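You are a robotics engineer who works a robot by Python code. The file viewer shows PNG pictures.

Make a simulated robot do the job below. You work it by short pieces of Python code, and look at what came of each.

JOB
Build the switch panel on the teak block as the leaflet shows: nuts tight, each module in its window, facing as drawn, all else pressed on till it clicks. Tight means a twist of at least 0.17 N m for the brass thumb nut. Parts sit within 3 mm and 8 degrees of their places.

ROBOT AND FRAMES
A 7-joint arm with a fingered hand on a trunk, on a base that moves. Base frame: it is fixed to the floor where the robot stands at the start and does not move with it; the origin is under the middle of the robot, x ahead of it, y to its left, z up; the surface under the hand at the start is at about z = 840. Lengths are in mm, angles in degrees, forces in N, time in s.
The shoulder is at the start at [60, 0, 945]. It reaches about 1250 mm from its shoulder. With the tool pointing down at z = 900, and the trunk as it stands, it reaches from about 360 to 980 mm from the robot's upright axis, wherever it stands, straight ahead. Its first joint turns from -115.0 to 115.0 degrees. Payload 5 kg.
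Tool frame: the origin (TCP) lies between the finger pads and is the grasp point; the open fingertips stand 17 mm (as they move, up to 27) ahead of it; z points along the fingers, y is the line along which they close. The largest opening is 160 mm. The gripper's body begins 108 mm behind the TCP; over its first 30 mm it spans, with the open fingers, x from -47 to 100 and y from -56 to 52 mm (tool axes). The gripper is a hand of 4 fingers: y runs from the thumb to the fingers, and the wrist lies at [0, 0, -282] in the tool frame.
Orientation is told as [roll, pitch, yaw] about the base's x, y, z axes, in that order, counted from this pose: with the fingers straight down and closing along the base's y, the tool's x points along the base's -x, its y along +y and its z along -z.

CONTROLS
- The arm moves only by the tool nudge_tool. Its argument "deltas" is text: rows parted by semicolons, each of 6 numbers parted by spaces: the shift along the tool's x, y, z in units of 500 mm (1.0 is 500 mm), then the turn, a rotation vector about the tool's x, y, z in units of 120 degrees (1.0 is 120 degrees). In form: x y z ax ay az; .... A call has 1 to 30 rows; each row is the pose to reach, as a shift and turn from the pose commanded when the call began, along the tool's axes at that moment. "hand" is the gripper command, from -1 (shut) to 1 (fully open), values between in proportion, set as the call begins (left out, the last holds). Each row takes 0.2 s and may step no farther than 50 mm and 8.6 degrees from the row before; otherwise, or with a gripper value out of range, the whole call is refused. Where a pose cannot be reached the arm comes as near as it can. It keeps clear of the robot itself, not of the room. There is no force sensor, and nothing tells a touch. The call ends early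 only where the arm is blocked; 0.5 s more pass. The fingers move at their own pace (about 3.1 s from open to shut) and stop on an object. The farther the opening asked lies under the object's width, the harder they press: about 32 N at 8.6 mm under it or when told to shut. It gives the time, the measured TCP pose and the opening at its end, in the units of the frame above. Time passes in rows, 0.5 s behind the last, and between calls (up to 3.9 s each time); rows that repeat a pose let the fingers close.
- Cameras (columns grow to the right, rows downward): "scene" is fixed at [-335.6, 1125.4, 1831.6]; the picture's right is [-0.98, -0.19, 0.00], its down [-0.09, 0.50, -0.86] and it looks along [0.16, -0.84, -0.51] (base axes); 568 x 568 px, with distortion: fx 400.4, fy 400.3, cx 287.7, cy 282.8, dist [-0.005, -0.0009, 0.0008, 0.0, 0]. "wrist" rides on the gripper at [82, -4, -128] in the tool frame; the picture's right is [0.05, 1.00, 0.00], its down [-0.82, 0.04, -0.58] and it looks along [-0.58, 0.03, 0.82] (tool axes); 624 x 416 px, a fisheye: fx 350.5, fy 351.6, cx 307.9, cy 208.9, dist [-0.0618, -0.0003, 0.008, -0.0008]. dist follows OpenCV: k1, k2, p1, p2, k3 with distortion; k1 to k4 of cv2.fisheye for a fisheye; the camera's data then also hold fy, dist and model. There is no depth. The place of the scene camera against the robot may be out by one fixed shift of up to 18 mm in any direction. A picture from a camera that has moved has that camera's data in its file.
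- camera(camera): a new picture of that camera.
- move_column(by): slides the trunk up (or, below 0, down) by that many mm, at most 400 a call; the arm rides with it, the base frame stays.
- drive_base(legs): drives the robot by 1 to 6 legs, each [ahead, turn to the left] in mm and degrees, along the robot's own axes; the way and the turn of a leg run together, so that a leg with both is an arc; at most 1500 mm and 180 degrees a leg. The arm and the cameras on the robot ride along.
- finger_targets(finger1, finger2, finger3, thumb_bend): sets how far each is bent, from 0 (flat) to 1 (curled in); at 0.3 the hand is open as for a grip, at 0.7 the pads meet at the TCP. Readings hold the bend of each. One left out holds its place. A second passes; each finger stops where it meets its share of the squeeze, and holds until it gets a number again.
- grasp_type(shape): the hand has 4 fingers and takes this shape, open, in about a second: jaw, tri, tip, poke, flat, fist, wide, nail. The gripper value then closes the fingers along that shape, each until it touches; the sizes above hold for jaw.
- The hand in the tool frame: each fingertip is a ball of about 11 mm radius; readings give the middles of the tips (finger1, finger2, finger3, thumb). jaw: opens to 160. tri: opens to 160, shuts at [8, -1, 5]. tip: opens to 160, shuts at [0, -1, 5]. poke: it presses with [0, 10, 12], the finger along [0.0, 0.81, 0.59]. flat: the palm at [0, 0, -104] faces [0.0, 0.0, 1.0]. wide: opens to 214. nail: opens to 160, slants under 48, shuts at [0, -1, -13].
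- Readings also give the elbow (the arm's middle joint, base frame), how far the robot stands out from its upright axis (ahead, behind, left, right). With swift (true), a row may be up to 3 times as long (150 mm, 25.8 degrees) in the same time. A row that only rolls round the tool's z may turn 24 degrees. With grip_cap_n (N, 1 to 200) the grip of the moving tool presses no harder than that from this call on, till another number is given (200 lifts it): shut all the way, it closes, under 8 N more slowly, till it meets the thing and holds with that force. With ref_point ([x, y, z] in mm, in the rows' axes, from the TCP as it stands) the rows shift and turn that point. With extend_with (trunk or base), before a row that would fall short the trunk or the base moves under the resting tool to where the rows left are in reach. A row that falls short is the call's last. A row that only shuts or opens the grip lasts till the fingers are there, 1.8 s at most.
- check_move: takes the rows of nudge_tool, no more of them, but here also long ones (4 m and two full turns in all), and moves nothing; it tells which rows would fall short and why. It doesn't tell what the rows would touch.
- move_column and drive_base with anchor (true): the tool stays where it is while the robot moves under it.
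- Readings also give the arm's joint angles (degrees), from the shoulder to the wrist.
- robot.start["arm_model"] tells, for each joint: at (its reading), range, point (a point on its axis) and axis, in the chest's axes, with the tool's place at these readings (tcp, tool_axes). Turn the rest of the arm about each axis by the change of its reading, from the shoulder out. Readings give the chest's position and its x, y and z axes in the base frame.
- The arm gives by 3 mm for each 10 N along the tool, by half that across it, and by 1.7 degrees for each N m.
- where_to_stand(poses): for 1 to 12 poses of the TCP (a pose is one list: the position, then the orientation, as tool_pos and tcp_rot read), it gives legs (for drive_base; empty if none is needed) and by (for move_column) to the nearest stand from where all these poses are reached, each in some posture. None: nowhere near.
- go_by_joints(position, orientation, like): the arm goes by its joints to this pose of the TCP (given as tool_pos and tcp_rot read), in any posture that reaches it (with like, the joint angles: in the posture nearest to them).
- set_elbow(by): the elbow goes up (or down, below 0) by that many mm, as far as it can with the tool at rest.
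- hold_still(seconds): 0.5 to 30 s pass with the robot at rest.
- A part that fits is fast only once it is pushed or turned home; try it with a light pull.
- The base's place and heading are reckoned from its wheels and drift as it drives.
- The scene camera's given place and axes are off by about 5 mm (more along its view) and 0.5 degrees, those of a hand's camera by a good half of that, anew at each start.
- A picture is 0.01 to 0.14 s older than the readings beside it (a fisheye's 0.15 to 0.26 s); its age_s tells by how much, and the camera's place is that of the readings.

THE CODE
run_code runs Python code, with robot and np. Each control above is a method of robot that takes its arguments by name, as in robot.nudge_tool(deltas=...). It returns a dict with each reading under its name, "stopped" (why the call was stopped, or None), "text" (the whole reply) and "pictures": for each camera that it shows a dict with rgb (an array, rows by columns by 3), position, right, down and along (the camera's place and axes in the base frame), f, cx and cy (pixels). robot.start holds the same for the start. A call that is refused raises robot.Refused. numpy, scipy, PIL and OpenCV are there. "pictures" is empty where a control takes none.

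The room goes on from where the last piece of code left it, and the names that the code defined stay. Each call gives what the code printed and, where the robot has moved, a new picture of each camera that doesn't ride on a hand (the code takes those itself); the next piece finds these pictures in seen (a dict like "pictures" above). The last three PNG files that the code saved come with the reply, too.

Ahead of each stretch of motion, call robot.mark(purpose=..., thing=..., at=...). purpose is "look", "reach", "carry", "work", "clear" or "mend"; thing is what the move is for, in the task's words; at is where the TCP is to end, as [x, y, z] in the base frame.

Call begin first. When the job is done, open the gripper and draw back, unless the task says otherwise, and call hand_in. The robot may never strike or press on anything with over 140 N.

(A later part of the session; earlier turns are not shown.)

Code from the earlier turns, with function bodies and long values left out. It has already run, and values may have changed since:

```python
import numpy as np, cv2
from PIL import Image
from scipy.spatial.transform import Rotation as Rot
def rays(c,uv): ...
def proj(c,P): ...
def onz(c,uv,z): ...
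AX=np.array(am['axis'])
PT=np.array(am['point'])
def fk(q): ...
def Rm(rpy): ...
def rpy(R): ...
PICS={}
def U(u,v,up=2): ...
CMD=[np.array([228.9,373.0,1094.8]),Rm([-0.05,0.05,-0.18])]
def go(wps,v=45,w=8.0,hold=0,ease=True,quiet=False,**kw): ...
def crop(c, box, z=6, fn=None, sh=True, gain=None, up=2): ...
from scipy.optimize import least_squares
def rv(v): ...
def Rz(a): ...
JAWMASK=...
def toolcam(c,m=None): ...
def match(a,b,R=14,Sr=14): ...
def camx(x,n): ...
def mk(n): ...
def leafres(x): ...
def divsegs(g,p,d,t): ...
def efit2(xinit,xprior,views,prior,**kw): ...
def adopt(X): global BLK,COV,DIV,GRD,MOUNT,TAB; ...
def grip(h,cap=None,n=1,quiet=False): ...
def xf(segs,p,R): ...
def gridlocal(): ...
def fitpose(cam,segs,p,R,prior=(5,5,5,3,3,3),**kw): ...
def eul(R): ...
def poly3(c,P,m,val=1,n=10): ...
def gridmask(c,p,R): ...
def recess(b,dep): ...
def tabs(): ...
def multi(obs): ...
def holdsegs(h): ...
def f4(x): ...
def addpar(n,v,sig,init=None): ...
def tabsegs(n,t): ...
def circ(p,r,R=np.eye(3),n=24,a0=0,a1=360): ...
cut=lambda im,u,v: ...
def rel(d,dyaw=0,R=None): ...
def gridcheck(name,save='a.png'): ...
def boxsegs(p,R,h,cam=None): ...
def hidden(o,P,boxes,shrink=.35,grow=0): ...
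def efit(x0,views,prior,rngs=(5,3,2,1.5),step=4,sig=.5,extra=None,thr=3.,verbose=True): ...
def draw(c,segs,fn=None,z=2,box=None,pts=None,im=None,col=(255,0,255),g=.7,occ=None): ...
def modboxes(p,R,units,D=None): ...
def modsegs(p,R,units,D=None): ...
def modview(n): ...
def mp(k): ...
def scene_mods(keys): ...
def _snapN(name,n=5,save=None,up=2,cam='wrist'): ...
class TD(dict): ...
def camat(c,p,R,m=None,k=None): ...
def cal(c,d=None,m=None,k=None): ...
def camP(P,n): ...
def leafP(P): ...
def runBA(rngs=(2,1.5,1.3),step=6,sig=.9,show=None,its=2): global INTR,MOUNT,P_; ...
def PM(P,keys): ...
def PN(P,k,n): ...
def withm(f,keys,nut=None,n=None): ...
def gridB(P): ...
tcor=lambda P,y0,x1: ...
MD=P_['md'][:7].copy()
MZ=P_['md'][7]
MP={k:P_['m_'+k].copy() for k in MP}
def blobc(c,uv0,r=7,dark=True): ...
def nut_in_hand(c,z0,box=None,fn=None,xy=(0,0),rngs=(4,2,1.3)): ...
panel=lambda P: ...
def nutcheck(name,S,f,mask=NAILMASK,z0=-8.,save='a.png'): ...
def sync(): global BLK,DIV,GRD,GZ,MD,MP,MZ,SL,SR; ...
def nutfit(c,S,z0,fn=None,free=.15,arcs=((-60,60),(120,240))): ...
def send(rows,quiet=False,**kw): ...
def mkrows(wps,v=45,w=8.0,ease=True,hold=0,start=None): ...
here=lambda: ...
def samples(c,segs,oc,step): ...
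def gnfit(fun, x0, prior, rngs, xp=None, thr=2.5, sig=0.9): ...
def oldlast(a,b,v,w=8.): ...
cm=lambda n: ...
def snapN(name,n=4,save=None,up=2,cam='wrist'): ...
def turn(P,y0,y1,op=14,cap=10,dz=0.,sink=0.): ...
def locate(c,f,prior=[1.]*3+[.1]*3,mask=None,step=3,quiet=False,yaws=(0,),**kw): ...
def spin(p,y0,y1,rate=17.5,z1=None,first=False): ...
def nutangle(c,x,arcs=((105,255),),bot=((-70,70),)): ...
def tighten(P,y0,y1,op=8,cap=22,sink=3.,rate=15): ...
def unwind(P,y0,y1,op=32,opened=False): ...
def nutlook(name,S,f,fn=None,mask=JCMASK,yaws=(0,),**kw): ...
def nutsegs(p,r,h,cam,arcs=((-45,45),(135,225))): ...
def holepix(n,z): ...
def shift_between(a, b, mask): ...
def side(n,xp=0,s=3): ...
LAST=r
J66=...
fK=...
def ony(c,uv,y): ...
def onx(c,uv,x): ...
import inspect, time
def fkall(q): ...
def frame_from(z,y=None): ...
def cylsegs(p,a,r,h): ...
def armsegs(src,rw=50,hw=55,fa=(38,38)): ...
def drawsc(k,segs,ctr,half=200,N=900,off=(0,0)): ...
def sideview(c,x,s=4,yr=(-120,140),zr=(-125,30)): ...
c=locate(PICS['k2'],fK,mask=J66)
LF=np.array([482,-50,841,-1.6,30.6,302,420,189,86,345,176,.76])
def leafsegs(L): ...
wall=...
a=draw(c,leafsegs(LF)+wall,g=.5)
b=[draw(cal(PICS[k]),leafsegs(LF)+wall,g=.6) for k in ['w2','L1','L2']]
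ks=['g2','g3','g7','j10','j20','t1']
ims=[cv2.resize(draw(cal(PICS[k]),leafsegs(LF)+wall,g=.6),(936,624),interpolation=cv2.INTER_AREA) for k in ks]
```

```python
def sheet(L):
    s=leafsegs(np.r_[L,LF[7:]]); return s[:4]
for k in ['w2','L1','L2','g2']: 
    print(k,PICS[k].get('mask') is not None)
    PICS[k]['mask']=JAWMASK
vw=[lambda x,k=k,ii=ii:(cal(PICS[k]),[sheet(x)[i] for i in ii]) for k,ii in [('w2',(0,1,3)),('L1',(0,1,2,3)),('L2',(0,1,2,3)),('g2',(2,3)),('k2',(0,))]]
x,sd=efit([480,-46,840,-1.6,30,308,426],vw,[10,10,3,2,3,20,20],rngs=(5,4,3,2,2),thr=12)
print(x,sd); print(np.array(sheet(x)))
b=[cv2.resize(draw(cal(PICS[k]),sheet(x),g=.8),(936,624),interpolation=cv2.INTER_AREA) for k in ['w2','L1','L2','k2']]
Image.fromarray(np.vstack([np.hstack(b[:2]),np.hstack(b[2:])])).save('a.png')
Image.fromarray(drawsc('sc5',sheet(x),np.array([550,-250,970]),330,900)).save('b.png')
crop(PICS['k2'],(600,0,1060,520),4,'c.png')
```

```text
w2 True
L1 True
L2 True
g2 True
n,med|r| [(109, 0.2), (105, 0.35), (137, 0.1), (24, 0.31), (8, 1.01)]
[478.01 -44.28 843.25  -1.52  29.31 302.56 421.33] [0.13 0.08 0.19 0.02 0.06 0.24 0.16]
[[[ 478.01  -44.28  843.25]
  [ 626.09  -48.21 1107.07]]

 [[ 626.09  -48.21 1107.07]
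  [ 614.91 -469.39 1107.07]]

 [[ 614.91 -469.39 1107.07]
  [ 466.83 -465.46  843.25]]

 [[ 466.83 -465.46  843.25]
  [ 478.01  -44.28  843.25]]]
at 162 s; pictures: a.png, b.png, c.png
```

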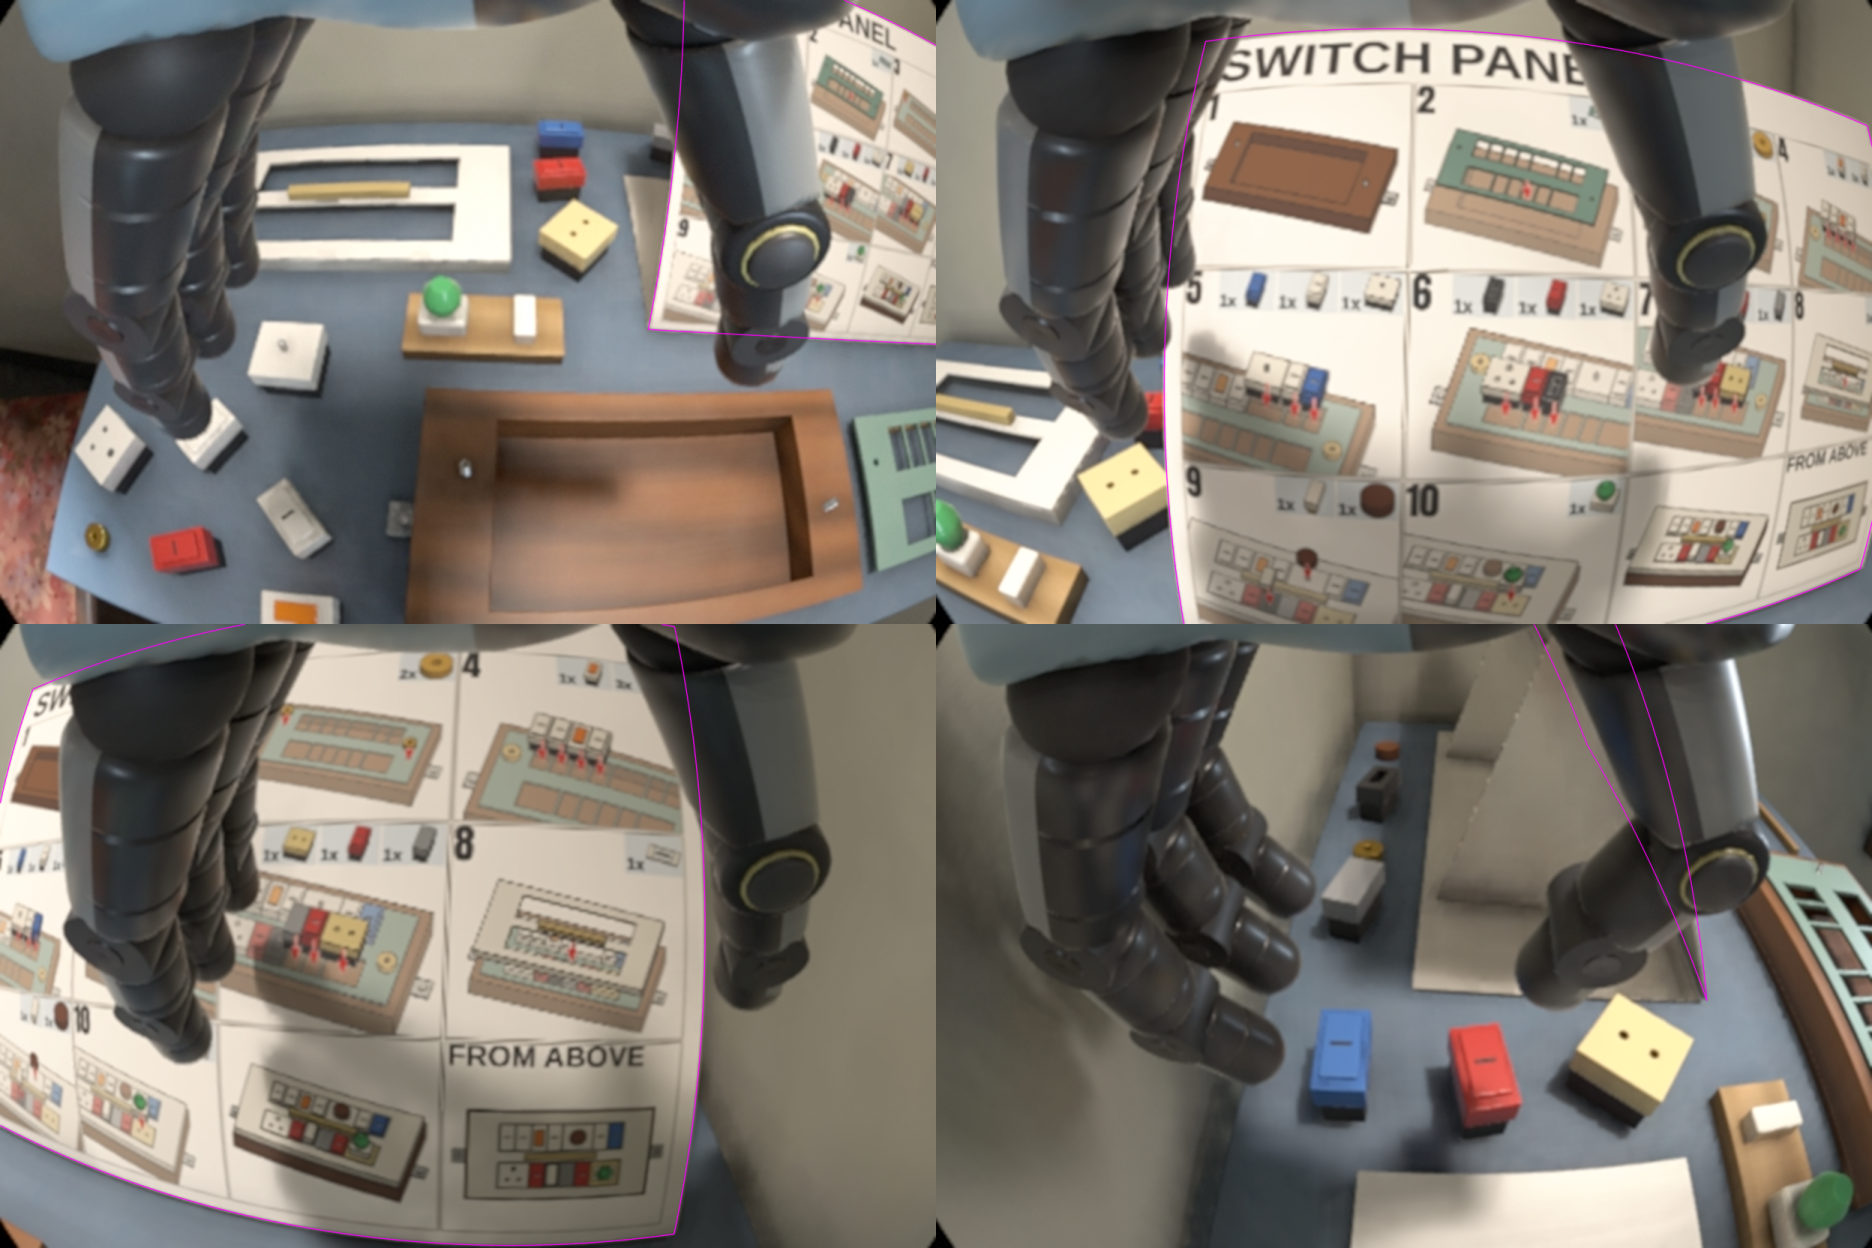

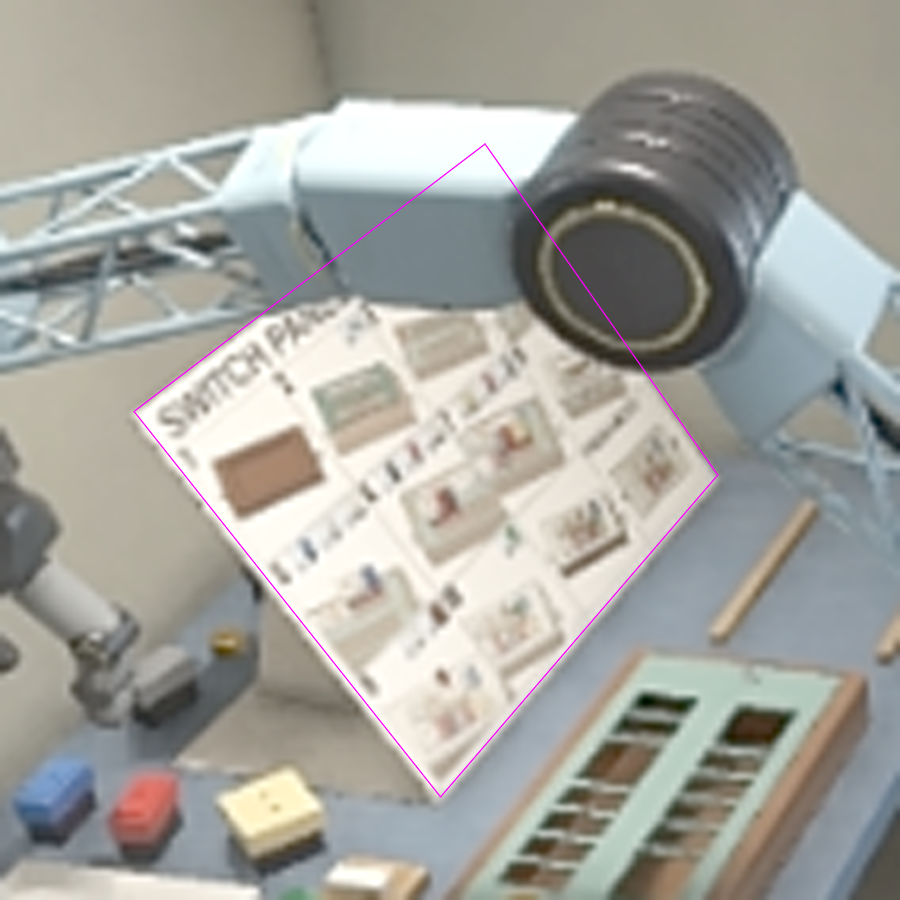

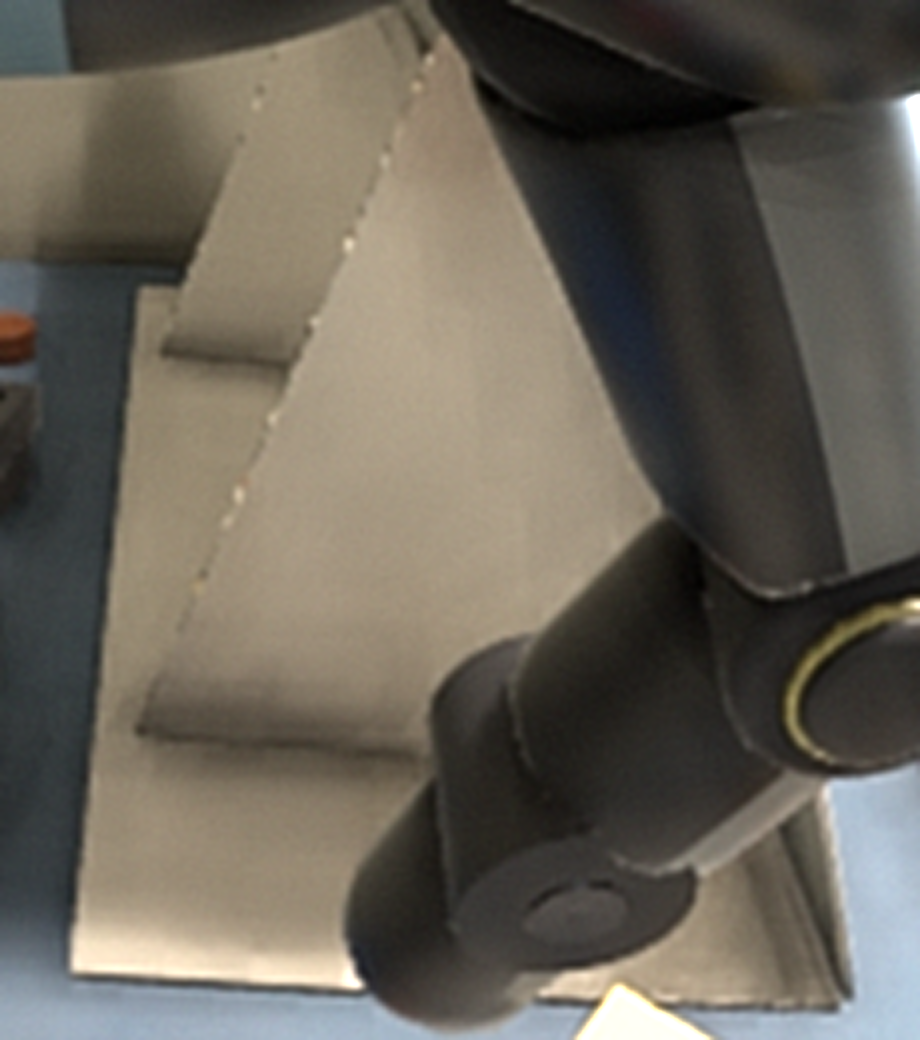

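```python
c=cal(PICS['k2'])
b1=onz(c,U(669,365),842.5)[0]; b2=onz(c,U(682.5,175),842.5)[0]; print('gusset feet',b1,b2,'plate',onz(c,[U(637,487),U(1020,501),U(670,143)],842.5))
LO=np.array([478.0,-44.3,843.25]); LR=Rz(-1.52); LT=np.radians(29.3)
def onplane(c,uv,p,n):
    d=rays(c,uv); t=((p-c['position'])@n)/(d@n); return c['position']+d*t[:,None]
e1=onplane(c,[U(700,293.5),U(720,247),U(775,121.5),U(810,43.5)],b1,LR[:,1]); e2=onplane(c,[U(730,51.5)],b2,LR[:,1])
print((np.vstack([b1,e1,b2,e2])-LO)@LR)
print('grey top',onz(c,[U(553,309),U(598,318),U(564,374),U(515,366)],873.7))
print('black top',onz(c,[U(586,189),U(617,194),U(595,221),U(561,217)],873.7))
crop(PICS['k2'],(490,130,660,440),8,'c.png')
```

```text
gusset feet [ 657.43 -134.91  842.5 ] [ 647.65 -391.43  842.5 ] plate [[ 670.46  -48.78  842.5 ]
 [ 481.89  -45.16  842.5 ]
 [ 658.27 -469.53  842.5 ]]
[[ 181.77  -85.82   -0.75]
 [ 168.62  -85.82   45.14]
 [ 160.96  -85.82   71.96]
 [ 141.75  -85.82  137.16]
 [ 130.16  -85.82  175.  ]
 [ 178.8  -342.51   -0.75]
 [ 146.38 -342.51  111.84]]
grey top [[ 717.79 -137.72  873.7 ]
 [ 694.15 -130.95  873.7 ]
 [ 705.57  -86.31  873.7 ]
 [ 728.94  -90.75  873.7 ]]
black top [[ 716.7  -286.85  873.7 ]
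 [ 694.82 -279.52  873.7 ]
 [ 705.73 -237.56  873.7 ]
 [ 727.91 -242.42  873.7 ]]
at 162 s; pictures: c.png
```

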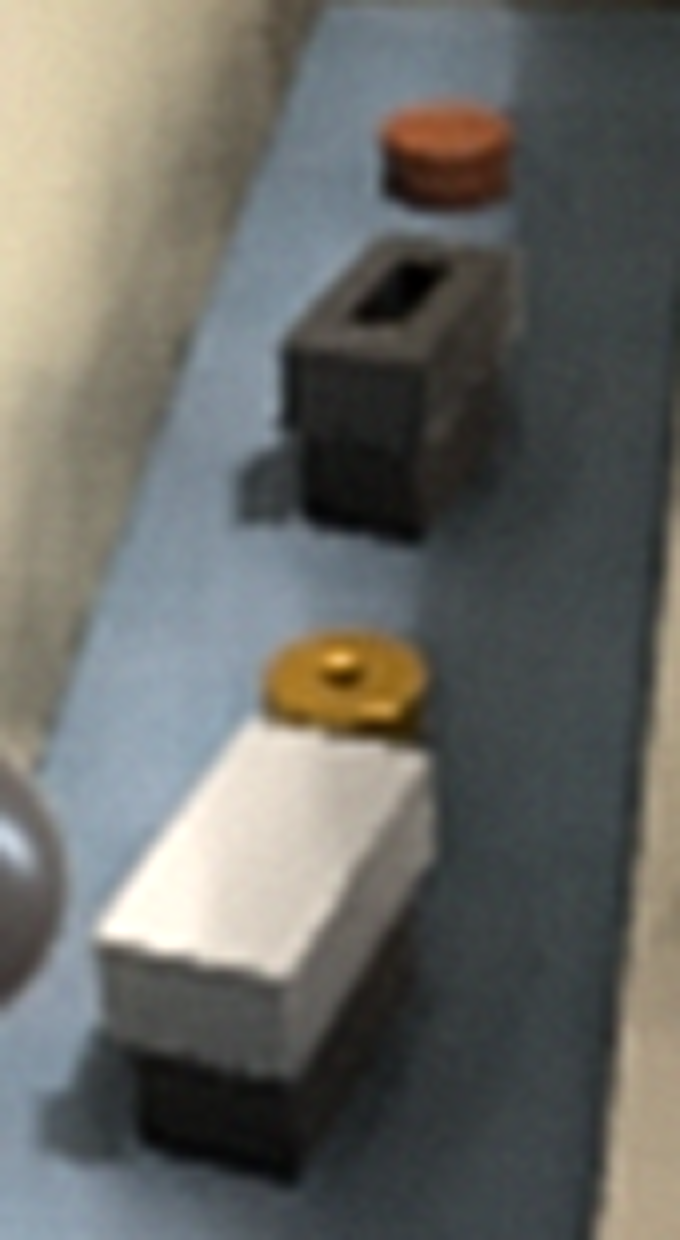

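```python
MP['grey']=np.array([711.6,-111.7,76.]); MP['black']=np.array([711.3,-261.6,76.])
OB={}   # name -> (centre,R,half)
def setmod(k):
    u=2 if k in('sock','dim','yel') else 1
    OB[k]=(np.array([MP[k][0],MP[k][1],857.5]),Rz(MP[k][2]),np.array([23.1,12.4+(u-1)*12.8,18.8 if k not in('grey','black') else 16.3]))
for k in MP: setmod(k)
OB['nut']=(np.array([711.8,-186,843.5]),np.eye(3),np.array([11.,11,5]))
OB['knob']=(np.array([715,-392,845.5]),np.eye(3),np.array([14.,14,7]))
OB['cover']=(np.array([608,222.6,847]),Rz(.75),np.array([80.3,153,8.5])); OB['bar']=(np.array([608,222.6,860]),Rz(.75),np.array([7,65,12.]))
OB['holder']=(np.array([472,88.3,845]),np.eye(3),np.array([26.3,60,7])); OB['lamp']=(np.array([472.3,118.7,875]),np.eye(3),np.array([16.5,16.5,25])); OB['fuse']=(np.array([470,59,859]),np.eye(3),np.array([17,7,8.]))
OB['block']=(np.array([321.8,-31.9,860]),np.eye(3),np.array([81,155.3,22]))
OB['plate']=(LO+LR@[97,-210.6,-3],LR,np.array([96.,211,2.3]))
_u=np.array([np.sin(LT),0,np.cos(LT)]); _n=np.array([np.cos(LT),0,-np.sin(LT)])
OB['leaf']=(LO+LR@(_u*151.5+_n*2+[0,-210.6,0]),LR@np.c_[_n,[0,1,0],_u],np.array([2.5,211,152]))
def sdbox(P,b):
    q=np.abs((P-b[0])@b[1])-b[2]; return np.linalg.norm(np.maximum(q,0),axis=1)+np.minimum(q.max(1),0)
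def sdgus(P,y0):
    Q=(P-LO)@LR; n1=np.array([1,.294])/np.hypot(1,.294)
    d1=(Q[:,0]-181.8)*n1[0]+Q[:,2]*n1[1]; d2=-(Q@_n); d=np.maximum(d1,d2); dy=np.abs(Q[:,1]-y0)-2
    return np.hypot(np.maximum(d,0),np.maximum(dy,0))+np.minimum(np.maximum(d,dy),0)
def env(P,skip=()):
    o={'wall':770-P[:,0],'rwall':P[:,1]+525,'table':P[:,2]-838.5,'gus1':sdgus(P,-87.3),'gus2':sdgus(P,-341)}
    for k,b in OB.items(): o[k]=sdbox(P,b)
    return {k:v for k,v in o.items() if k not in skip}
def chain(pts,rs,n=3):
    o=[]
    for i in range(len(pts)-1):
        for t in np.linspace(0,1,n+1)[(0 if i==0 else 1):]: o.append(np.r_[np.array(pts[i])*(1-t)+np.array(pts[i+1])*t,rs[i]*(1-t)+rs[i+1]*t])
    return o
def fing(x,w,mode):
    I=lambda v:np.interp(w,[0,38,66,160],v)
    if mode=='flat': return chain([(x,32,-112),(x,80,-62),(x,106,-33),(x,124,-14)],[14,12,12,11],4)
    if mode=='creep': return chain([(x,32,-112),(x,72,-57),(x,88,-21),(x,96,5)],[14,12,12,11.5],4)
    if mode=='nail' and w<60: return chain([(x,32,-112),(x,60+.35*w,-54),(x,36+w/2,-18),(x,10+w/2,-12)],[14,12,12.5,11.5],4)
    return chain([(x,32,-112),(x,I([50,62,69,86]),-54),(x,I([30,47,58,90]),I([-14,-15,-16,-21])),(x,10+w/2,7.5)],[14,12,12,11.5],4)
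def thumb(w,mode):
    I=lambda v:np.interp(w,[0,38,66,160],v)
    if mode=='nail' and w<60: return chain([(0,-32,-115),(0,-60-.35*w,-55),(0,-36-w/2,-20),(0,-13-w/2,-14)],[15,14,14,13],4)
    return chain([(0,-32,-115),(0,-I([53,63,68,92]),-55),(0,-I([24,39,50,92]),-20),(0,-13-w/2,5.5)],[15,14,14,13],4)
_Rc=np.array([[0.05,1,0],[-.82,.04,-.58],[-.58,.03,.82]]).T
CAMS=[np.r_[np.array([82,-4,-128])+_Rc@[a*8,b*8,-6-10*d],6] for a in(-1,1) for b in(-1,1) for d in(0,1)]+[np.r_[70,-4,-145,10],np.r_[55,-4,-150,10]]
PALM=[np.r_[a*27,b,z,23] for a in(-1,0,1) for b in(-33,0,32) for z in(-126,-146)]+[np.r_[0,0,z,r] for z,r in((-175,33),(-195,34),(-215,40),(-235,40))]
def handsph(shape,w):
    side={'jaw':'jaw','tip':'flat','nail':'flat','tipc':'creep','nailc':'creep'}[shape]; m='nail' if shape.startswith('nail') else 'jaw'
    return {'f1':np.array(fing(30,w,side)),'f2':np.array(fing(0,w,m)),'f3':np.array(fing(-30,w,side)),'th':np.array(thumb(w,m)),'cam':np.array(CAMS),'palm':np.array(PALM)}
def ik(p,R,q=None,ch=None):
    q=np.array(LAST['joint angles'] if q is None else q,float); ch=np.array(LAST['chest position']) if ch is None else ch
    for it in range(40):
        t,Rt,pts=fk(q); e=np.r_[p-ch-t,300*Rot.from_matrix(R@Rt.T).as_rotvec()]
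        if np.abs(e).max()<.05: break
        Ts=fkall(q); J=np.zeros((6,7))
        for i in range(7):
            a=Ts[i][0]@AX[i]; J[:3,i]=np.cross(a,t-pts[i]); J[3:,i]=300*a
        dq=np.degrees(J.T@np.linalg.solve(J@J.T+25*np.eye(6),e)); q=q+dq*min(1,15/np.abs(dq).max())
    return q,ch+pts[3]
def armsph(p,R,el):
    W=p+R@[0,0,-282]; f=(el-W)/np.linalg.norm(el-W); a=np.cross(f,R[:,2]); a/=np.linalg.norm(a); F=frame_from(a)
    th=np.linspace(0,2*np.pi,16,endpoint=False); rim=np.c_[np.cos(th),np.sin(th),0*th]*31
    wr=np.vstack([W+(rim+[0,0,h])@F.T for h in(-37,-12,12,37)])
    return {'wrist':np.c_[wr,np.full(len(wr),10.)],'fore':np.array([np.r_[W+f*s,41] for s in range(50,330,20)])}
def clear(p,R,shape,w,skip=(),held=None,dz=0,el=None,top=4,show=True):
    p=np.array(p,float); R=R if np.ndim(R)==2 else Rm(R)
    S={k:np.c_[p+v[:,:3]@R.T,v[:,3]] for k,v in handsph(shape,w).items()}
    if held is not None: S['held']=np.c_[p+held[:,:3]@R.T,held[:,3]]
    if el is None: el=ik(p,R,ch=np.array(LAST['chest position'])+[0,0,dz])[1]
    S.update(armsph(p,R,el)); A=np.vstack(list(S.values())); nm=sum([[k]*len(v) for k,v in S.items()],[])
    o=[]
    for k,d in env(A[:,:3],skip).items():
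        d=d-A[:,3]; i=0
        for kk,v in S.items(): o.append((d[i:i+len(v)].min(),kk,k)); i+=len(v)
    o.sort()
    if show: print(np.round(p),np.round(rpy(R)),' '.join('%s/%s %.0f'%(a,b,d) for d,a,b in o[:top]),'el',np.round(el))
    return o
def Rl(yaw,away=0,left=0): return rv([-left,0,0])@rv([0,-away,0])@Rz(yaw)@Rm([0,0,0])
print(Rl(0,5,0)[:,2],Rl(0,0,5)[:,2], ik(CMD[0],CMD[1]))
for dz in (0,200):
  print('dz',dz)
  clear([711.6,-111.7,873],Rl(-5,3),'jaw',66,['grey'],dz=dz,top=6)
  clear([711.3,-261.6,873],Rl(-3,2),'jaw',66,['black'],dz=dz,top=6)
  clear([711.8,-186,839],Rl(2,0),'nail',35,['black','grey','nut','table'],dz=dz,top=6)
  clear([711.8,-186,839],Rl(2,1.5),'nail',35,['black','grey','nut','table'],dz=dz,top=6)
  clear([715,-392,839],Rl(15,1.5),'nail',40,['black','grey','knob','table'],dz=dz,top=6)
  clear([715,-392,859],Rl(-3,2),'jaw',40,['black','grey','knob','table'],dz=dz,top=6)
```

```text
[ 0.09  0.   -1.  ] [ 0.   -0.09 -1.  ] (array([-13.12,  36.62,  -9.46,  69.17,  -6.53,  75.84,   7.13]), array([ 213.5 ,   67.69, 1320.97]))
dz 0
[ 712. -112.  873.] [ 0. -3. -5.] cam/gus1 11 f3/wall 12 palm/wall 12 th/nut 13 f1/table 14 fore/gus1 14 el [ 252.  -86. 1280.]
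[ 711. -262.  873.] [ 0. -2. -3.] palm/wall 11 f3/wall 14 f1/table 15 f2/table 16 th/table 16 f2/nut 16 el [ 261. -153. 1245.]
[ 712. -186.  839.] [0. 0. 2.] fore/leaf -4 f1/plate 2 palm/wall 7 fore/gus1 11 wrist/wall 12 f3/wall 15 el [ 270. -125. 1246.]
[ 712. -186.  839.] [-0. -1.  2.] fore/leaf -5 f1/plate 1 palm/wall 10 fore/gus1 14 f3/wall 18 wrist/wall 20 el [ 265. -126. 1252.]
[ 715. -392.  839.] [-0. -1. 15.] fore/leaf -18 f1/plate -2 palm/wall 1 wrist/wall 10 fore/gus2 11 cam/gus2 16 el [ 280. -222. 1168.]
[ 715. -392.  859.] [ 0. -2. -3.] fore/leaf -1 cam/gus2 0 palm/wall 8 f3/wall 11 wrist/wall 12 f1/plate 14 el [ 280. -213. 1176.]
dz 200
[ 712. -112.  873.] [ 0. -3. -5.] cam/gus1 11 f3/wall 12 palm/wall 12 th/nut 13 f1/table 14 f1/plate 15 el [ 306. -108. 1402.]
[ 711. -262.  873.] [ 0. -2. -3.] palm/wall 11 f3/wall 14 f1/table 15 f2/table 16 th/table 16 f2/nut 16 el [ 299. -181. 1369.]
[ 712. -186.  839.] [0. 0. 2.] f1/plate 2 palm/wall 7 wrist/wall 14 f3/wall 15 fore/leaf 16 fore/gus1 29 el [ 317. -150. 1359.]
[ 712. -186.  839.] [-0. -1.  2.] f1/plate 1 palm/wall 10 fore/leaf 14 f3/wall 18 wrist/wall 21 fore/gus1 25 el [ 313. -152. 1365.]
[ 715. -392.  839.] [-0. -1. 15.] f1/plate -2 palm/wall 1 fore/leaf 5 wrist/wall 11 cam/gus2 16 fore/gus2 17 el [ 301. -248. 1288.]
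[ 715. -392.  859.] [ 0. -2. -3.] cam/gus2 0 palm/wall 8 f3/wall 11 wrist/wall 13 f1/plate 14 fore/gus2 21 el [ 300. -238. 1304.]
at 162 s; pictures: none, as the robot has not moved
```

```python
for k in ['L1','L2','g2','g7','n2','k2']: 
    q=PICS[k]['joint angles']; print(k,PICS[k]['tool_pos'],q,np.round(fk(q)[2][3]+[-171,0,945]))
L1_=np.linalg.norm(PT[3]-PT[1]); L2_=np.linalg.norm(PT[5]-PT[3]); print(L1_,L2_)
TRK=0.
def elb(p,R,dz=None,sw=15):
    S=np.array([-112,0,945+(TRK if dz is None else dz)]); W=p+R@[0,0,-282]; d=np.linalg.norm(W-S); u=(W-S)/d
    a=(L1_**2-L2_**2+d*d)/(2*d); h=np.sqrt(max(L1_**2-a*a,1)); up=np.array([0,0,1.])-u*u[2]; up/=np.linalg.norm(up); lf=np.cross(up,u)
    return S+u*a+h*(up*np.cos(np.radians(sw))+lf*np.sin(np.radians(sw)))
def P6(v): return np.array(v[:3],float),Rl(v[3],v[4],v[5])
_HS={}
def fastclear(poses,shape,w,skip=(),held=None,dz=None):
    key=(shape,round(w))
    if key not in _HS: _HS[key]=np.vstack(list(handsph(shape,w).values()))
    S=_HS[key] if held is None else np.vstack([_HS[key],held]); A=[]
    for p,R in poses: A.append(np.vstack([np.c_[p+S[:,:3]@R.T,S[:,3]]]+list(armsph(p,R,elb(p,R,dz)).values())))
    A=np.array(A); F=A.reshape(-1,4); lo=F[:,:3].min(0)-60; hi=F[:,:3].max(0)+60
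    far=[k for k,b in OB.items() if np.any(b[0]+np.abs(b[1])@b[2]<lo) or np.any(b[0]-np.abs(b[1])@b[2]>hi)]
    P=F[:,:3]; d=np.minimum(770-P[:,0],P[:,1]+525)
    if 'table' not in skip: d=np.minimum(d,P[:,2]-838.5)
    d=np.minimum(d,np.minimum(sdgus(P,-87.3),sdgus(P,-341)))
    for k,b in OB.items():
        if k in skip or k in far: continue
        m=np.all(np.abs(P-b[0])<np.abs(b[1])@b[2]+70,axis=1)
        if m.any(): d[m]=np.minimum(d[m],sdbox(P[m],b))
    return (d-F[:,3]).reshape(len(poses),-1).min(1)
def interp6(V,n=5):
    V=np.array(V,float); return np.vstack([V[:1]]+[V[i]+(V[i+1]-V[i])*t for i in range(len(V)-1) for t in np.linspace(0,1,n+1)[1:]])
def optpath(V,shape,w,skip=(),held=None,want=12,free=None,dz=None,n=5):
    V=np.array(V,float); free=list(range(1,len(V)-1)) if free is None else free; sc=np.array([1,1,1,2.5,4,4])
    def res(x):
        W=V.copy(); W[free]=x.reshape(-1,6); I=interp6(W,n)
        cl=fastclear([P6(v) for v in I],shape,w,skip,held,dz); D=np.diff(W,axis=0)*sc
        return np.r_[np.maximum(want-cl,0)**1.5,.03*D.ravel(),.03*np.diff(D,axis=0).ravel()]
    s=least_squares(res,V[free].ravel(),diff_step=None,x_scale=np.tile(1/sc,len(free)),max_nfev=25,jac=lambda x:(lambda r0:np.array([(res(x+.2*e)-r0)/.2 for e in np.eye(len(x))]).T)(res(x)))
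    V[free]=s.x.reshape(-1,6); return V
def report(V,shape,w,skip=(),held=None,dz=None,n=3):
    for v in interp6(V,n):
        p,R=P6(v); o=clear(p,R,shape,w,skip,held,el=elb(p,R,dz),show=False); print(np.round(v),' '.join('%s/%s %.0f'%(a,b,d) for d,a,b in o[:4]))
t0=time.time()
V=optpath([[668,45,965,-90,12,0],[675,-10,935,-60,8,5],[690,-60,910,-35,5,8],[705,-98,903,-14,3,4],[711.6,-111.7,899,-6,3,0]],'jaw',66,dz=250,want=14)
print(time.time()-t0); report(V,'jaw',66,dz=250)
```

```text
L1 [495.6, -157.4, 1010.3] [10.5, 3.3, -7.3, 115.4, 13.6, 34.0, -114.4] [ -42.  -19. 1441.]
L2 [483.3, -366.6, 983.1] [28.3, 14.2, -11.4, 105.7, 30.7, 40.4, -146.2] [  29.  -85. 1419.]
g2 [319.4, -372.5, 894.0] [17.0, 17.0, -28.0, 111.1, 10.0, 54.2, -49.9] [  57.  -73. 1411.]
g7 [323.4, -32.4, 894.3] [-7.6, 1.9, -11.9, 128.7, 0.5, 49.5, -4.8] [ -52.   -1. 1443.]
n2 [257.9, 385.3, 870.0] [-26.7, 14.1, 22.4, 117.7, -7.2, 49.5, -37.0] [  25.   86. 1420.]
k2 [668.5, 43.8, 963.3] [-13.1, 36.7, -9.4, 69.0, -6.5, 76.0, 7.0] [ 214.   68. 1320.]
501.0847632886077 462.91327481505647
7.9445531368255615
[668.  45. 965. -90.  12.   0.] f1/wall 34 f2/wall 34 f3/wall 34 palm/leaf 42
[671.  29. 951. -79.  11.   2.] f3/wall 25 palm/leaf 27 f2/wall 30 f1/wall 35
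[674.  13. 937. -69.   9.   5.] palm/leaf 14 f3/wall 18 f2/wall 29 th/redB 37
[678.  -3. 923. -58.   8.   7.] palm/leaf 14 f3/wall 14 f1/blue 25 f2/wall 30
[681. -22. 919. -50.   6.   8.] f3/wall 11 palm/leaf 14 f1/blue 19 f2/blue 24
[684. -41. 915. -42.   5.   8.] palm/leaf 9 f3/wall 9 f1/blue 14 f2/blue 18
[688. -60. 912. -34.   3.   9.] f1/blue 9 f3/wall 9 palm/leaf 9 f2/blue 20
[693. -70. 906. -28.   2.   8.] f3/wall 8 f1/blue 9 palm/leaf 17 palm/wall 20
[698. -80. 901. -21.   1.   7.] cam/leaf 5 f3/wall 8 f1/blue 15 palm/wall 15
[704. -90. 895. -15.   0.   6.] th/grey 8 f3/wall 8 cam/leaf 10 palm/wall 10
[706. -97. 897. -12.   1.   4.] f3/wall 9 th/grey 10 cam/leaf 10 palm/wall 11
[ 709. -105.  898.   -9.    2.    2.] cam/leaf 10 f3/wall 11 palm/wall 11 th/grey 13
[ 712. -112.  899.   -6.    3.    0.] f3/wall 11 cam/leaf 12 palm/wall 12 cam/gus1 13
at 162 s; pictures: none, as the robot has not moved
```

```python
V=optpath([[668,45,965,-90,12,0],[680,35,935,-45,7,0],[705,0,908,-10,3,0],[712,-45,902,-3,2,0],[712,-80,900,-3,2,0],[711.6,-111.7,897,-5,2.5,0]],'jaw',66,dz=250,want=14,n=4)
report(V,'jaw',66,dz=250); V1=V.copy(); print(np.round(V,1))
```

```text
[668.  45. 965. -90.  12.   0.] f1/wall 34 f2/wall 34 f3/wall 34 palm/leaf 42
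[672.  42. 955. -75.  10.   0.] f3/wall 23 f2/wall 30 palm/leaf 32 f1/wall 38
[675.  38. 945. -60.   9.   0.] f3/wall 17 palm/leaf 26 f2/wall 32 th/redB 44
[679.  35. 935. -45.   7.   0.] f3/wall 16 palm/leaf 31 th/redB 36 f2/wall 37
[688.  23. 926. -33.   6.  -0.] f3/wall 13 palm/wall 32 th/redB 34 palm/leaf 35
[696.  12. 918. -22.   4.  -0.] f3/wall 13 palm/wall 24 f2/blue 25 f1/blue 29
[704.   0. 909. -10.   3.  -0.] f2/blue 14 f1/blue 15 f3/wall 15 palm/wall 17
[707. -15. 907.  -8.   2.  -0.] f1/blue 12 f2/blue 12 f3/wall 15 palm/wall 15
[709. -30. 906.  -5.   2.  -1.] f1/blue 11 f2/blue 11 cam/leaf 11 palm/wall 12
[712. -45. 904.  -3.   1.  -1.] f1/blue 9 palm/wall 9 f2/blue 9 cam/leaf 10
[712. -58. 904.  -3.   1.  -0.] palm/wall 10 cam/leaf 10 f1/blue 11 f2/blue 11
[712. -72. 904.  -3.   2.  -0.] cam/leaf 10 palm/wall 10 th/grey 12 f3/wall 14
[712. -86. 904.  -3.   2.   0.] cam/leaf 10 palm/wall 10 th/grey 12 f3/wall 14
[712. -95. 902.  -4.   2.   0.] th/grey 10 palm/wall 11 cam/leaf 11 f3/wall 13
[ 712. -103.  899.   -4.    2.    0.] palm/wall 11 th/grey 11 cam/leaf 12 f3/wall 13
[ 712. -112.  897.   -5.    2.    0.] palm/wall 11 cam/gus1 12 f3/wall 12 cam/leaf 13
[[ 668.    45.   965.   -90.    12.     0. ]
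 [ 679.2   34.9  935.   -44.9    7.1    0. ]
 [ 704.1    0.2  908.9  -10.     3.    -0. ]
 [ 712.   -44.5  904.1   -2.9    1.4   -0.8]
 [ 711.8  -86.2  904.1   -3.1    1.7    0.3]
 [ 711.6 -111.7  897.    -5.     2.5    0. ]]
at 162 s; pictures: none, as the robot has not moved
```

```python
robot.mark(purpose='reach',thing='grey blank module (it boxes in the second brass nut)',at=[711,-112,872])
r=robot.move_column(by=250,anchor=True); LAST=r; TRK=250.; print(r['text'])
print(elb(CMD[0],CMD[1]))
OFF=np.array([1.3,.7,0])
def W6(V): return [(P6(v)[0]-OFF,P6(v)[1]) for v in V]
```

```text
clock: 165.8
tool_pos: [668.8, 44.2, 962.9]
tcp_rot: [-0.2, -12.0, -90.1]
gripper_width: 65.9
shape: jaw
bend: [0.54, 0.54, 0.54, 0.54]
fingertips: [[29.7, 42.0, 6.6], [0.1, 42.3, 7.1], [-30.4, 43.7, 6.2], [0.1, -46.0, 4.6]]
joint angles: [-13.0, 48.4, -8.5, 80.7, -6.9, 53.1, 11.2]
elbow: [279.6, 82.1, 1492.8]
trunk travel left (down, up): [-550.0, 440.0]
robot x, y, heading: [-176.1, -0.4, -0.2]
stands out: [923.0, 310.0, 350.0, 350.0]
chest position: [-171.2, 1.0, 1192.9]
chest axes: [[1.0, -0.0032, -0.0001], [0.0032, 1.0, -0.0001], [0.0001, 0.0001, 1.0]]
[ 276.22  123.95 1486.56]
at 166 s; pictures: scene
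```

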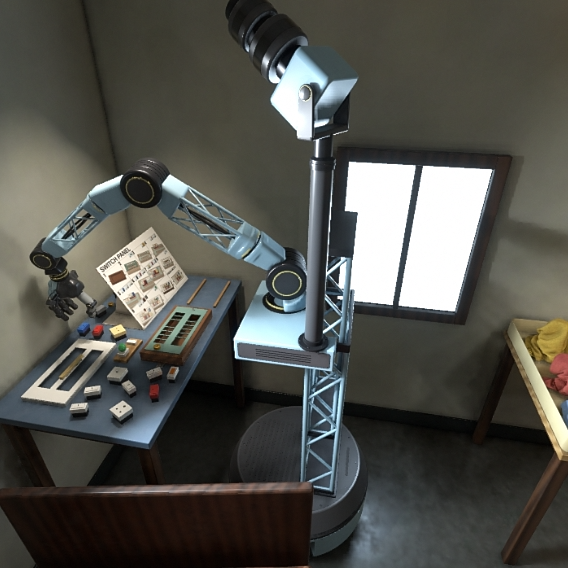

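```python
r=go(W6(V1[1:3]),v=30,w=8)
print(r['joint angles'],r['elbow'])
c=snapN('k3',5,save='k3.png')
c=locate(PICS['k3'],fK,mask=J66)
draw(c,fK(P_)[0]+leafsegs(LF)[4:]+[(np.array([770,300,838.5]),np.array([770,-520,838.5])),(np.array([758,300,838.5]),np.array([758,-520,838.5]))],'a.png',g=.5);
```

```text
t 168.9 pos [702.0, -1.4, 907.1] rot [0.7, -2.8, -10.1] err [-0.8 -0.9 -1.8] [ 0.2  0.1 -0. ] w 65.9 stop None
[11.0, 54.3, 18.3, 78.3, -20.0, 47.6, -67.2] [309.6, -72.5, 1450.9]
frames off [0.2 1.6 1.3 1.5 4.1]
vis-cmd [ 1.19 -2.39 -0.03] [ 0.13  0.02 -0.07] sd [0.15 0.1  0.24] score 207/262 0.21
at 169 s; pictures: scene, k3.png, a.png
```

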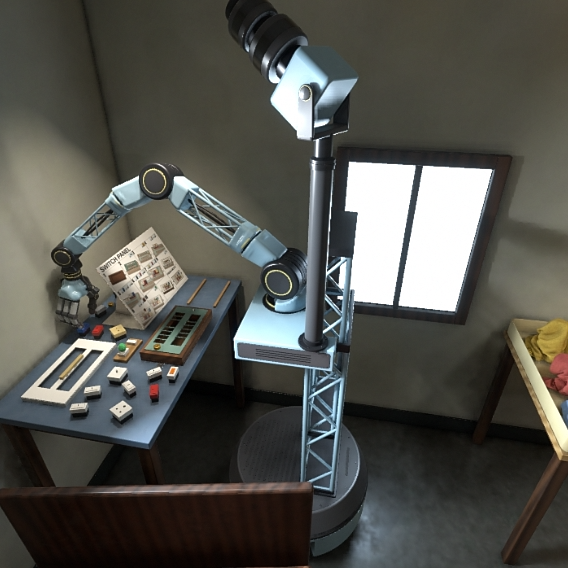

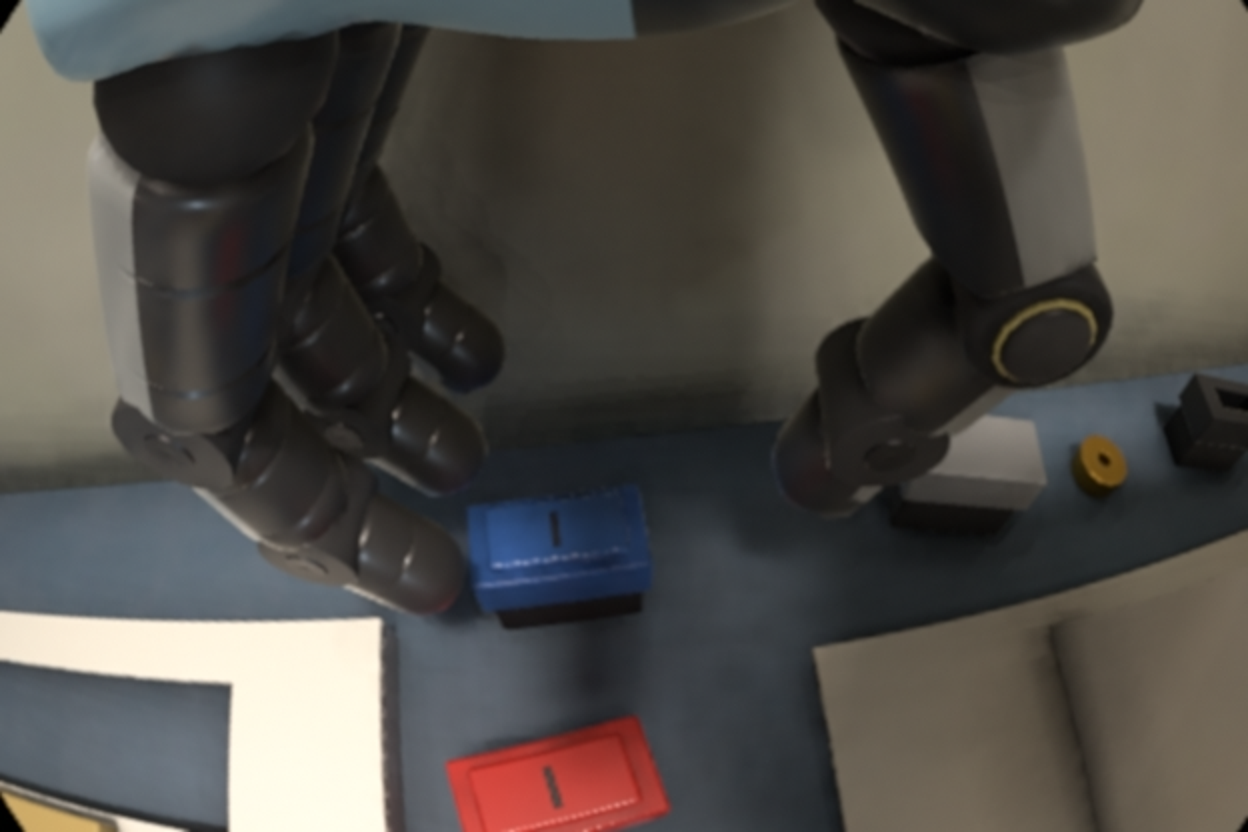

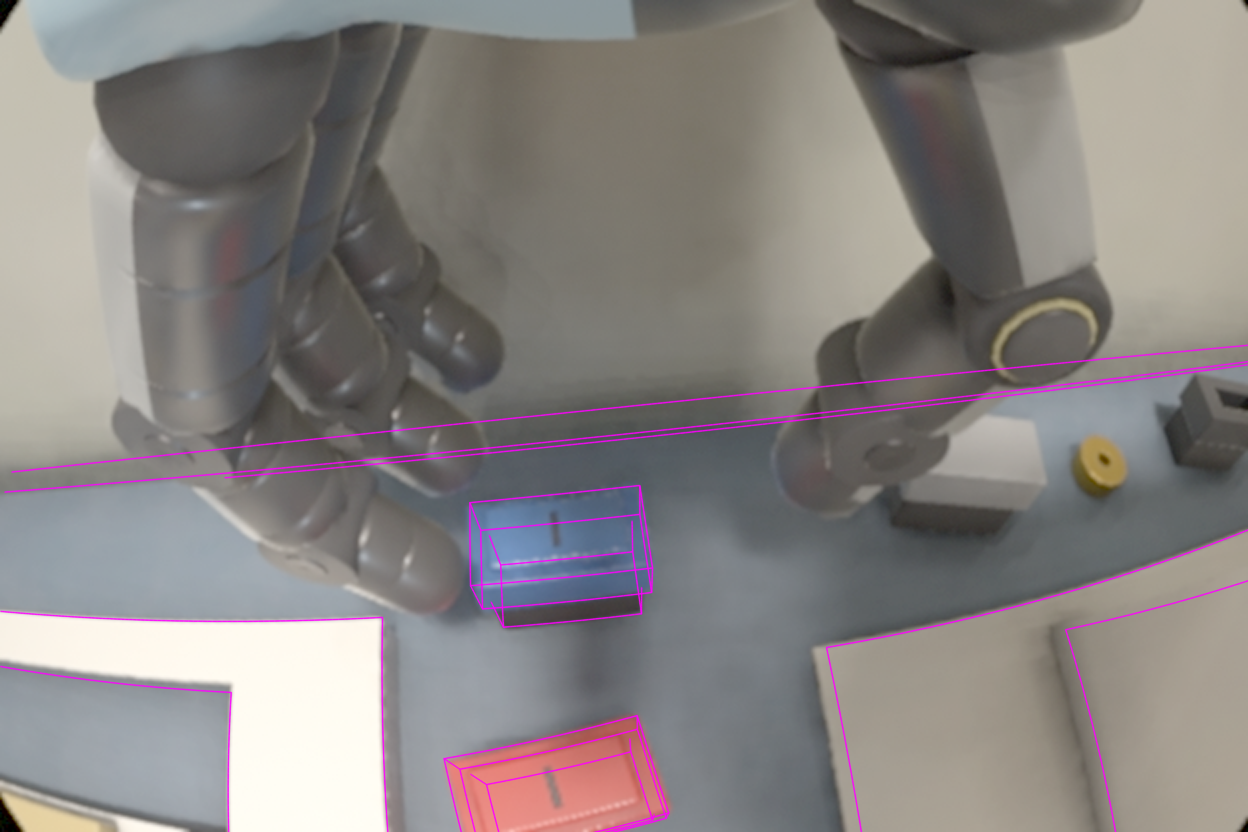

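```python
print(MD,MZ)
UN=lambda k:2 if k in('sock','dim','yel') else 1
def fitmod(names,k,rngs=(4,2.5,1.5,1.3),prior=(3,3,4),thr=2.,upd=True):
    cs=[cal(PICS[n]) if isinstance(n,str) else n for n in names]
    def mk(c):
        def f(x):
            p=np.array([x[0],x[1],MZ]); R=Rz(x[2]); return c,modsegs(p,R,UN(k)),(lambda:modboxes(p,R,UN(k)))
        return f
    x,sd=efit(MP[k][:3],[mk(c) for c in cs],prior,rngs=rngs,step=2,thr=thr)
    print(k,x,sd)
    if upd: MP[k]=x; setmod(k)
    return x
def showmod(c,k,z=6,pad=25,p=None,R=None):
    c=cal(PICS[c]) if isinstance(c,str) else c
    if p is None: p,R=mp(k)
    s=modsegs(p,R,UN(k)); uv=(np.array([623,415])-proj(c,np.array(s).reshape(-1,3)))*2
    box=(max(0,uv[:,0].min()-pad),max(0,uv[:,1].min()-pad),uv[:,0].max()+pad,uv[:,1].max()+pad)
    return draw(c,s,None,z=z,box=box,occ=modboxes(p,R,UN(k)),g=.5)
def tile(ims,fn,w=1800):
    rows=[[]];x=0
    for i in ims:
        if x+i.shape[1]>w and rows[-1]: rows.append([]);x=0
        rows[-1].append(i);x+=i.shape[1]+4
    Wd=max(sum(i.shape[1]+4 for i in r) for r in rows); out=[]
    for r in rows:
        o=np.zeros((max(i.shape[0] for i in r)+4,Wd,3),np.uint8);x=0
        for i in r: o[:i.shape[0],x:x+i.shape[1]]=i; x+=i.shape[1]+4
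        out.append(o)
    Image.fromarray(np.vstack(out)).save(fn)
for k in('grey','black'): fitmod(['k2','k3'],k)
c=cal(PICS['k3']); print('nut',onz(c,U(1104,459),848.5),onz(cal(PICS['k2']),U(576,297),848.5),'gusset foot',onz(c,U(1052,627),842.5),'plate',onz(c,U(814,648),842.5))
tile([showmod(n,k) for k in('grey','black') for n in('k2','k3')],'a.png')
```

```text
[46.19 24.79 15.43 41.23 21.04 19.38 26.12] 873.6689045499385
n,med|r| [(154, 0.19), (78, 0.12)]
grey [ 712.76 -111.19   74.55] [0.04 0.08 0.18]
n,med|r| [(131, 0.3), (113, 0.23)]
black [ 711.55 -262.81   75.12] [0.08 0.13 0.28]
nut [[ 712.68 -186.62  848.5 ]] [[ 712.62 -187.74  848.5 ]] gusset foot [[ 657.55 -134.53  842.5 ]] plate [[670.92 -51.13 842.5 ]]
at 169 s; pictures: a.png
```

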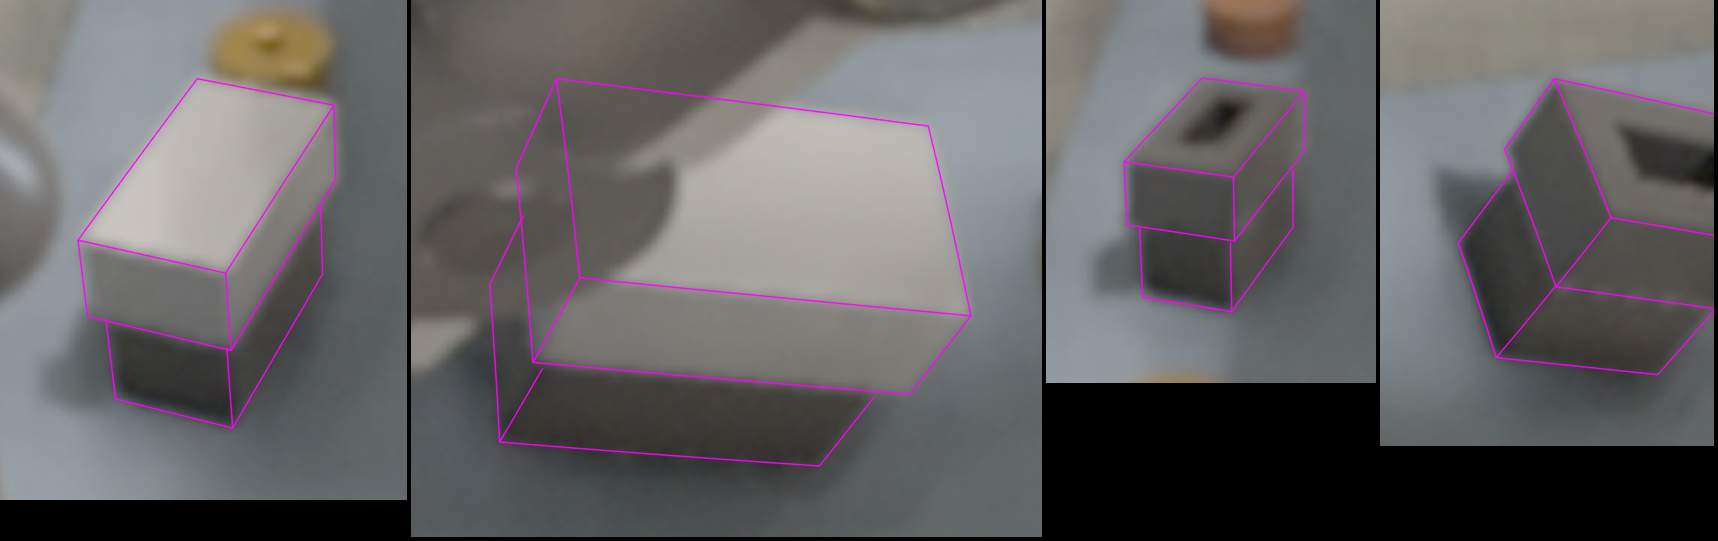

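```python
OB['nut']=(np.array([712.7,-187,843.5]),np.eye(3),np.array([11.,11,5]))
OFF=np.array([1.2,-1.8,0])
V=np.array([V1[2],V1[3],V1[4],[712.5,-110,897,-5,2.5,0],[712.6,-111.2,888,-6.5,3,0],[712.6,-111.2,872,-7,3,0]])
report(V[2:],'jaw',66,n=2)
r=go(W6(V[1:]),v=18,w=6)
print(r['joint angles'],r['elbow'])
c=snapN('k4',5,save='k4.png')
fK2=lambda P:(fK(P)[0]+sum([modsegs(*mp(k),1) for k in('grey','black')],[]),fK(P)[1]+sum([modboxes(*mp(k),1) for k in('grey','black')],[]))
c=locate(PICS['k4'],fK2,mask=J66)
print(PICS['k4']['true'][0])
draw(c,fK2(P_)[0],'a.png',g=.5,occ=fK2(P_)[1]);
```

```text
[712. -86. 904.  -3.   2.   0.] cam/leaf 10 palm/wall 10 th/grey 12 f3/wall 14
[712. -98. 901.  -4.   2.   0.] th/grey 10 palm/wall 10 cam/leaf 12 f3/wall 12
[ 712. -110.  897.   -5.    2.    0.] palm/wall 10 f3/wall 11 cam/gus1 13 cam/leaf 14
[ 713. -111.  892.   -6.    3.    0.] palm/wall 10 f3/wall 11 f2/grey 11 th/grey 12
[ 713. -111.  888.   -6.    3.    0.] f2/grey 9 f3/wall 10 palm/wall 11 th/grey 11
[ 713. -111.  880.   -7.    3.    0.] f2/grey 8 th/grey 9 f3/wall 10 palm/wall 10
[ 713. -111.  872.   -7.    3.    0.] f2/grey 8 th/grey 9 f3/wall 9 palm/wall 10
t 171.4 pos [712.3, -111.1, 870.0] rot [0.4, -2.9, -7.2] err [ 0.9 -1.7 -2. ] [ 0.   0.1 -0.2] w 65.9 stop None
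[18.4, 58.8, 18.7, 74.4, -21.2, 47.2, -77.5] [319.7, -130.0, 1418.3]
frames off [0.5 0.4 2.5 0.5 1.5]
vis-cmd [ 2.01 -2.81 -0.43] [-0.05  0.07  0.09] sd [0.07 0.07 0.09] score 283/397 0.35
[ 713.41 -112.21  871.57]
at 171 s; pictures: scene, k4.png, a.png
```

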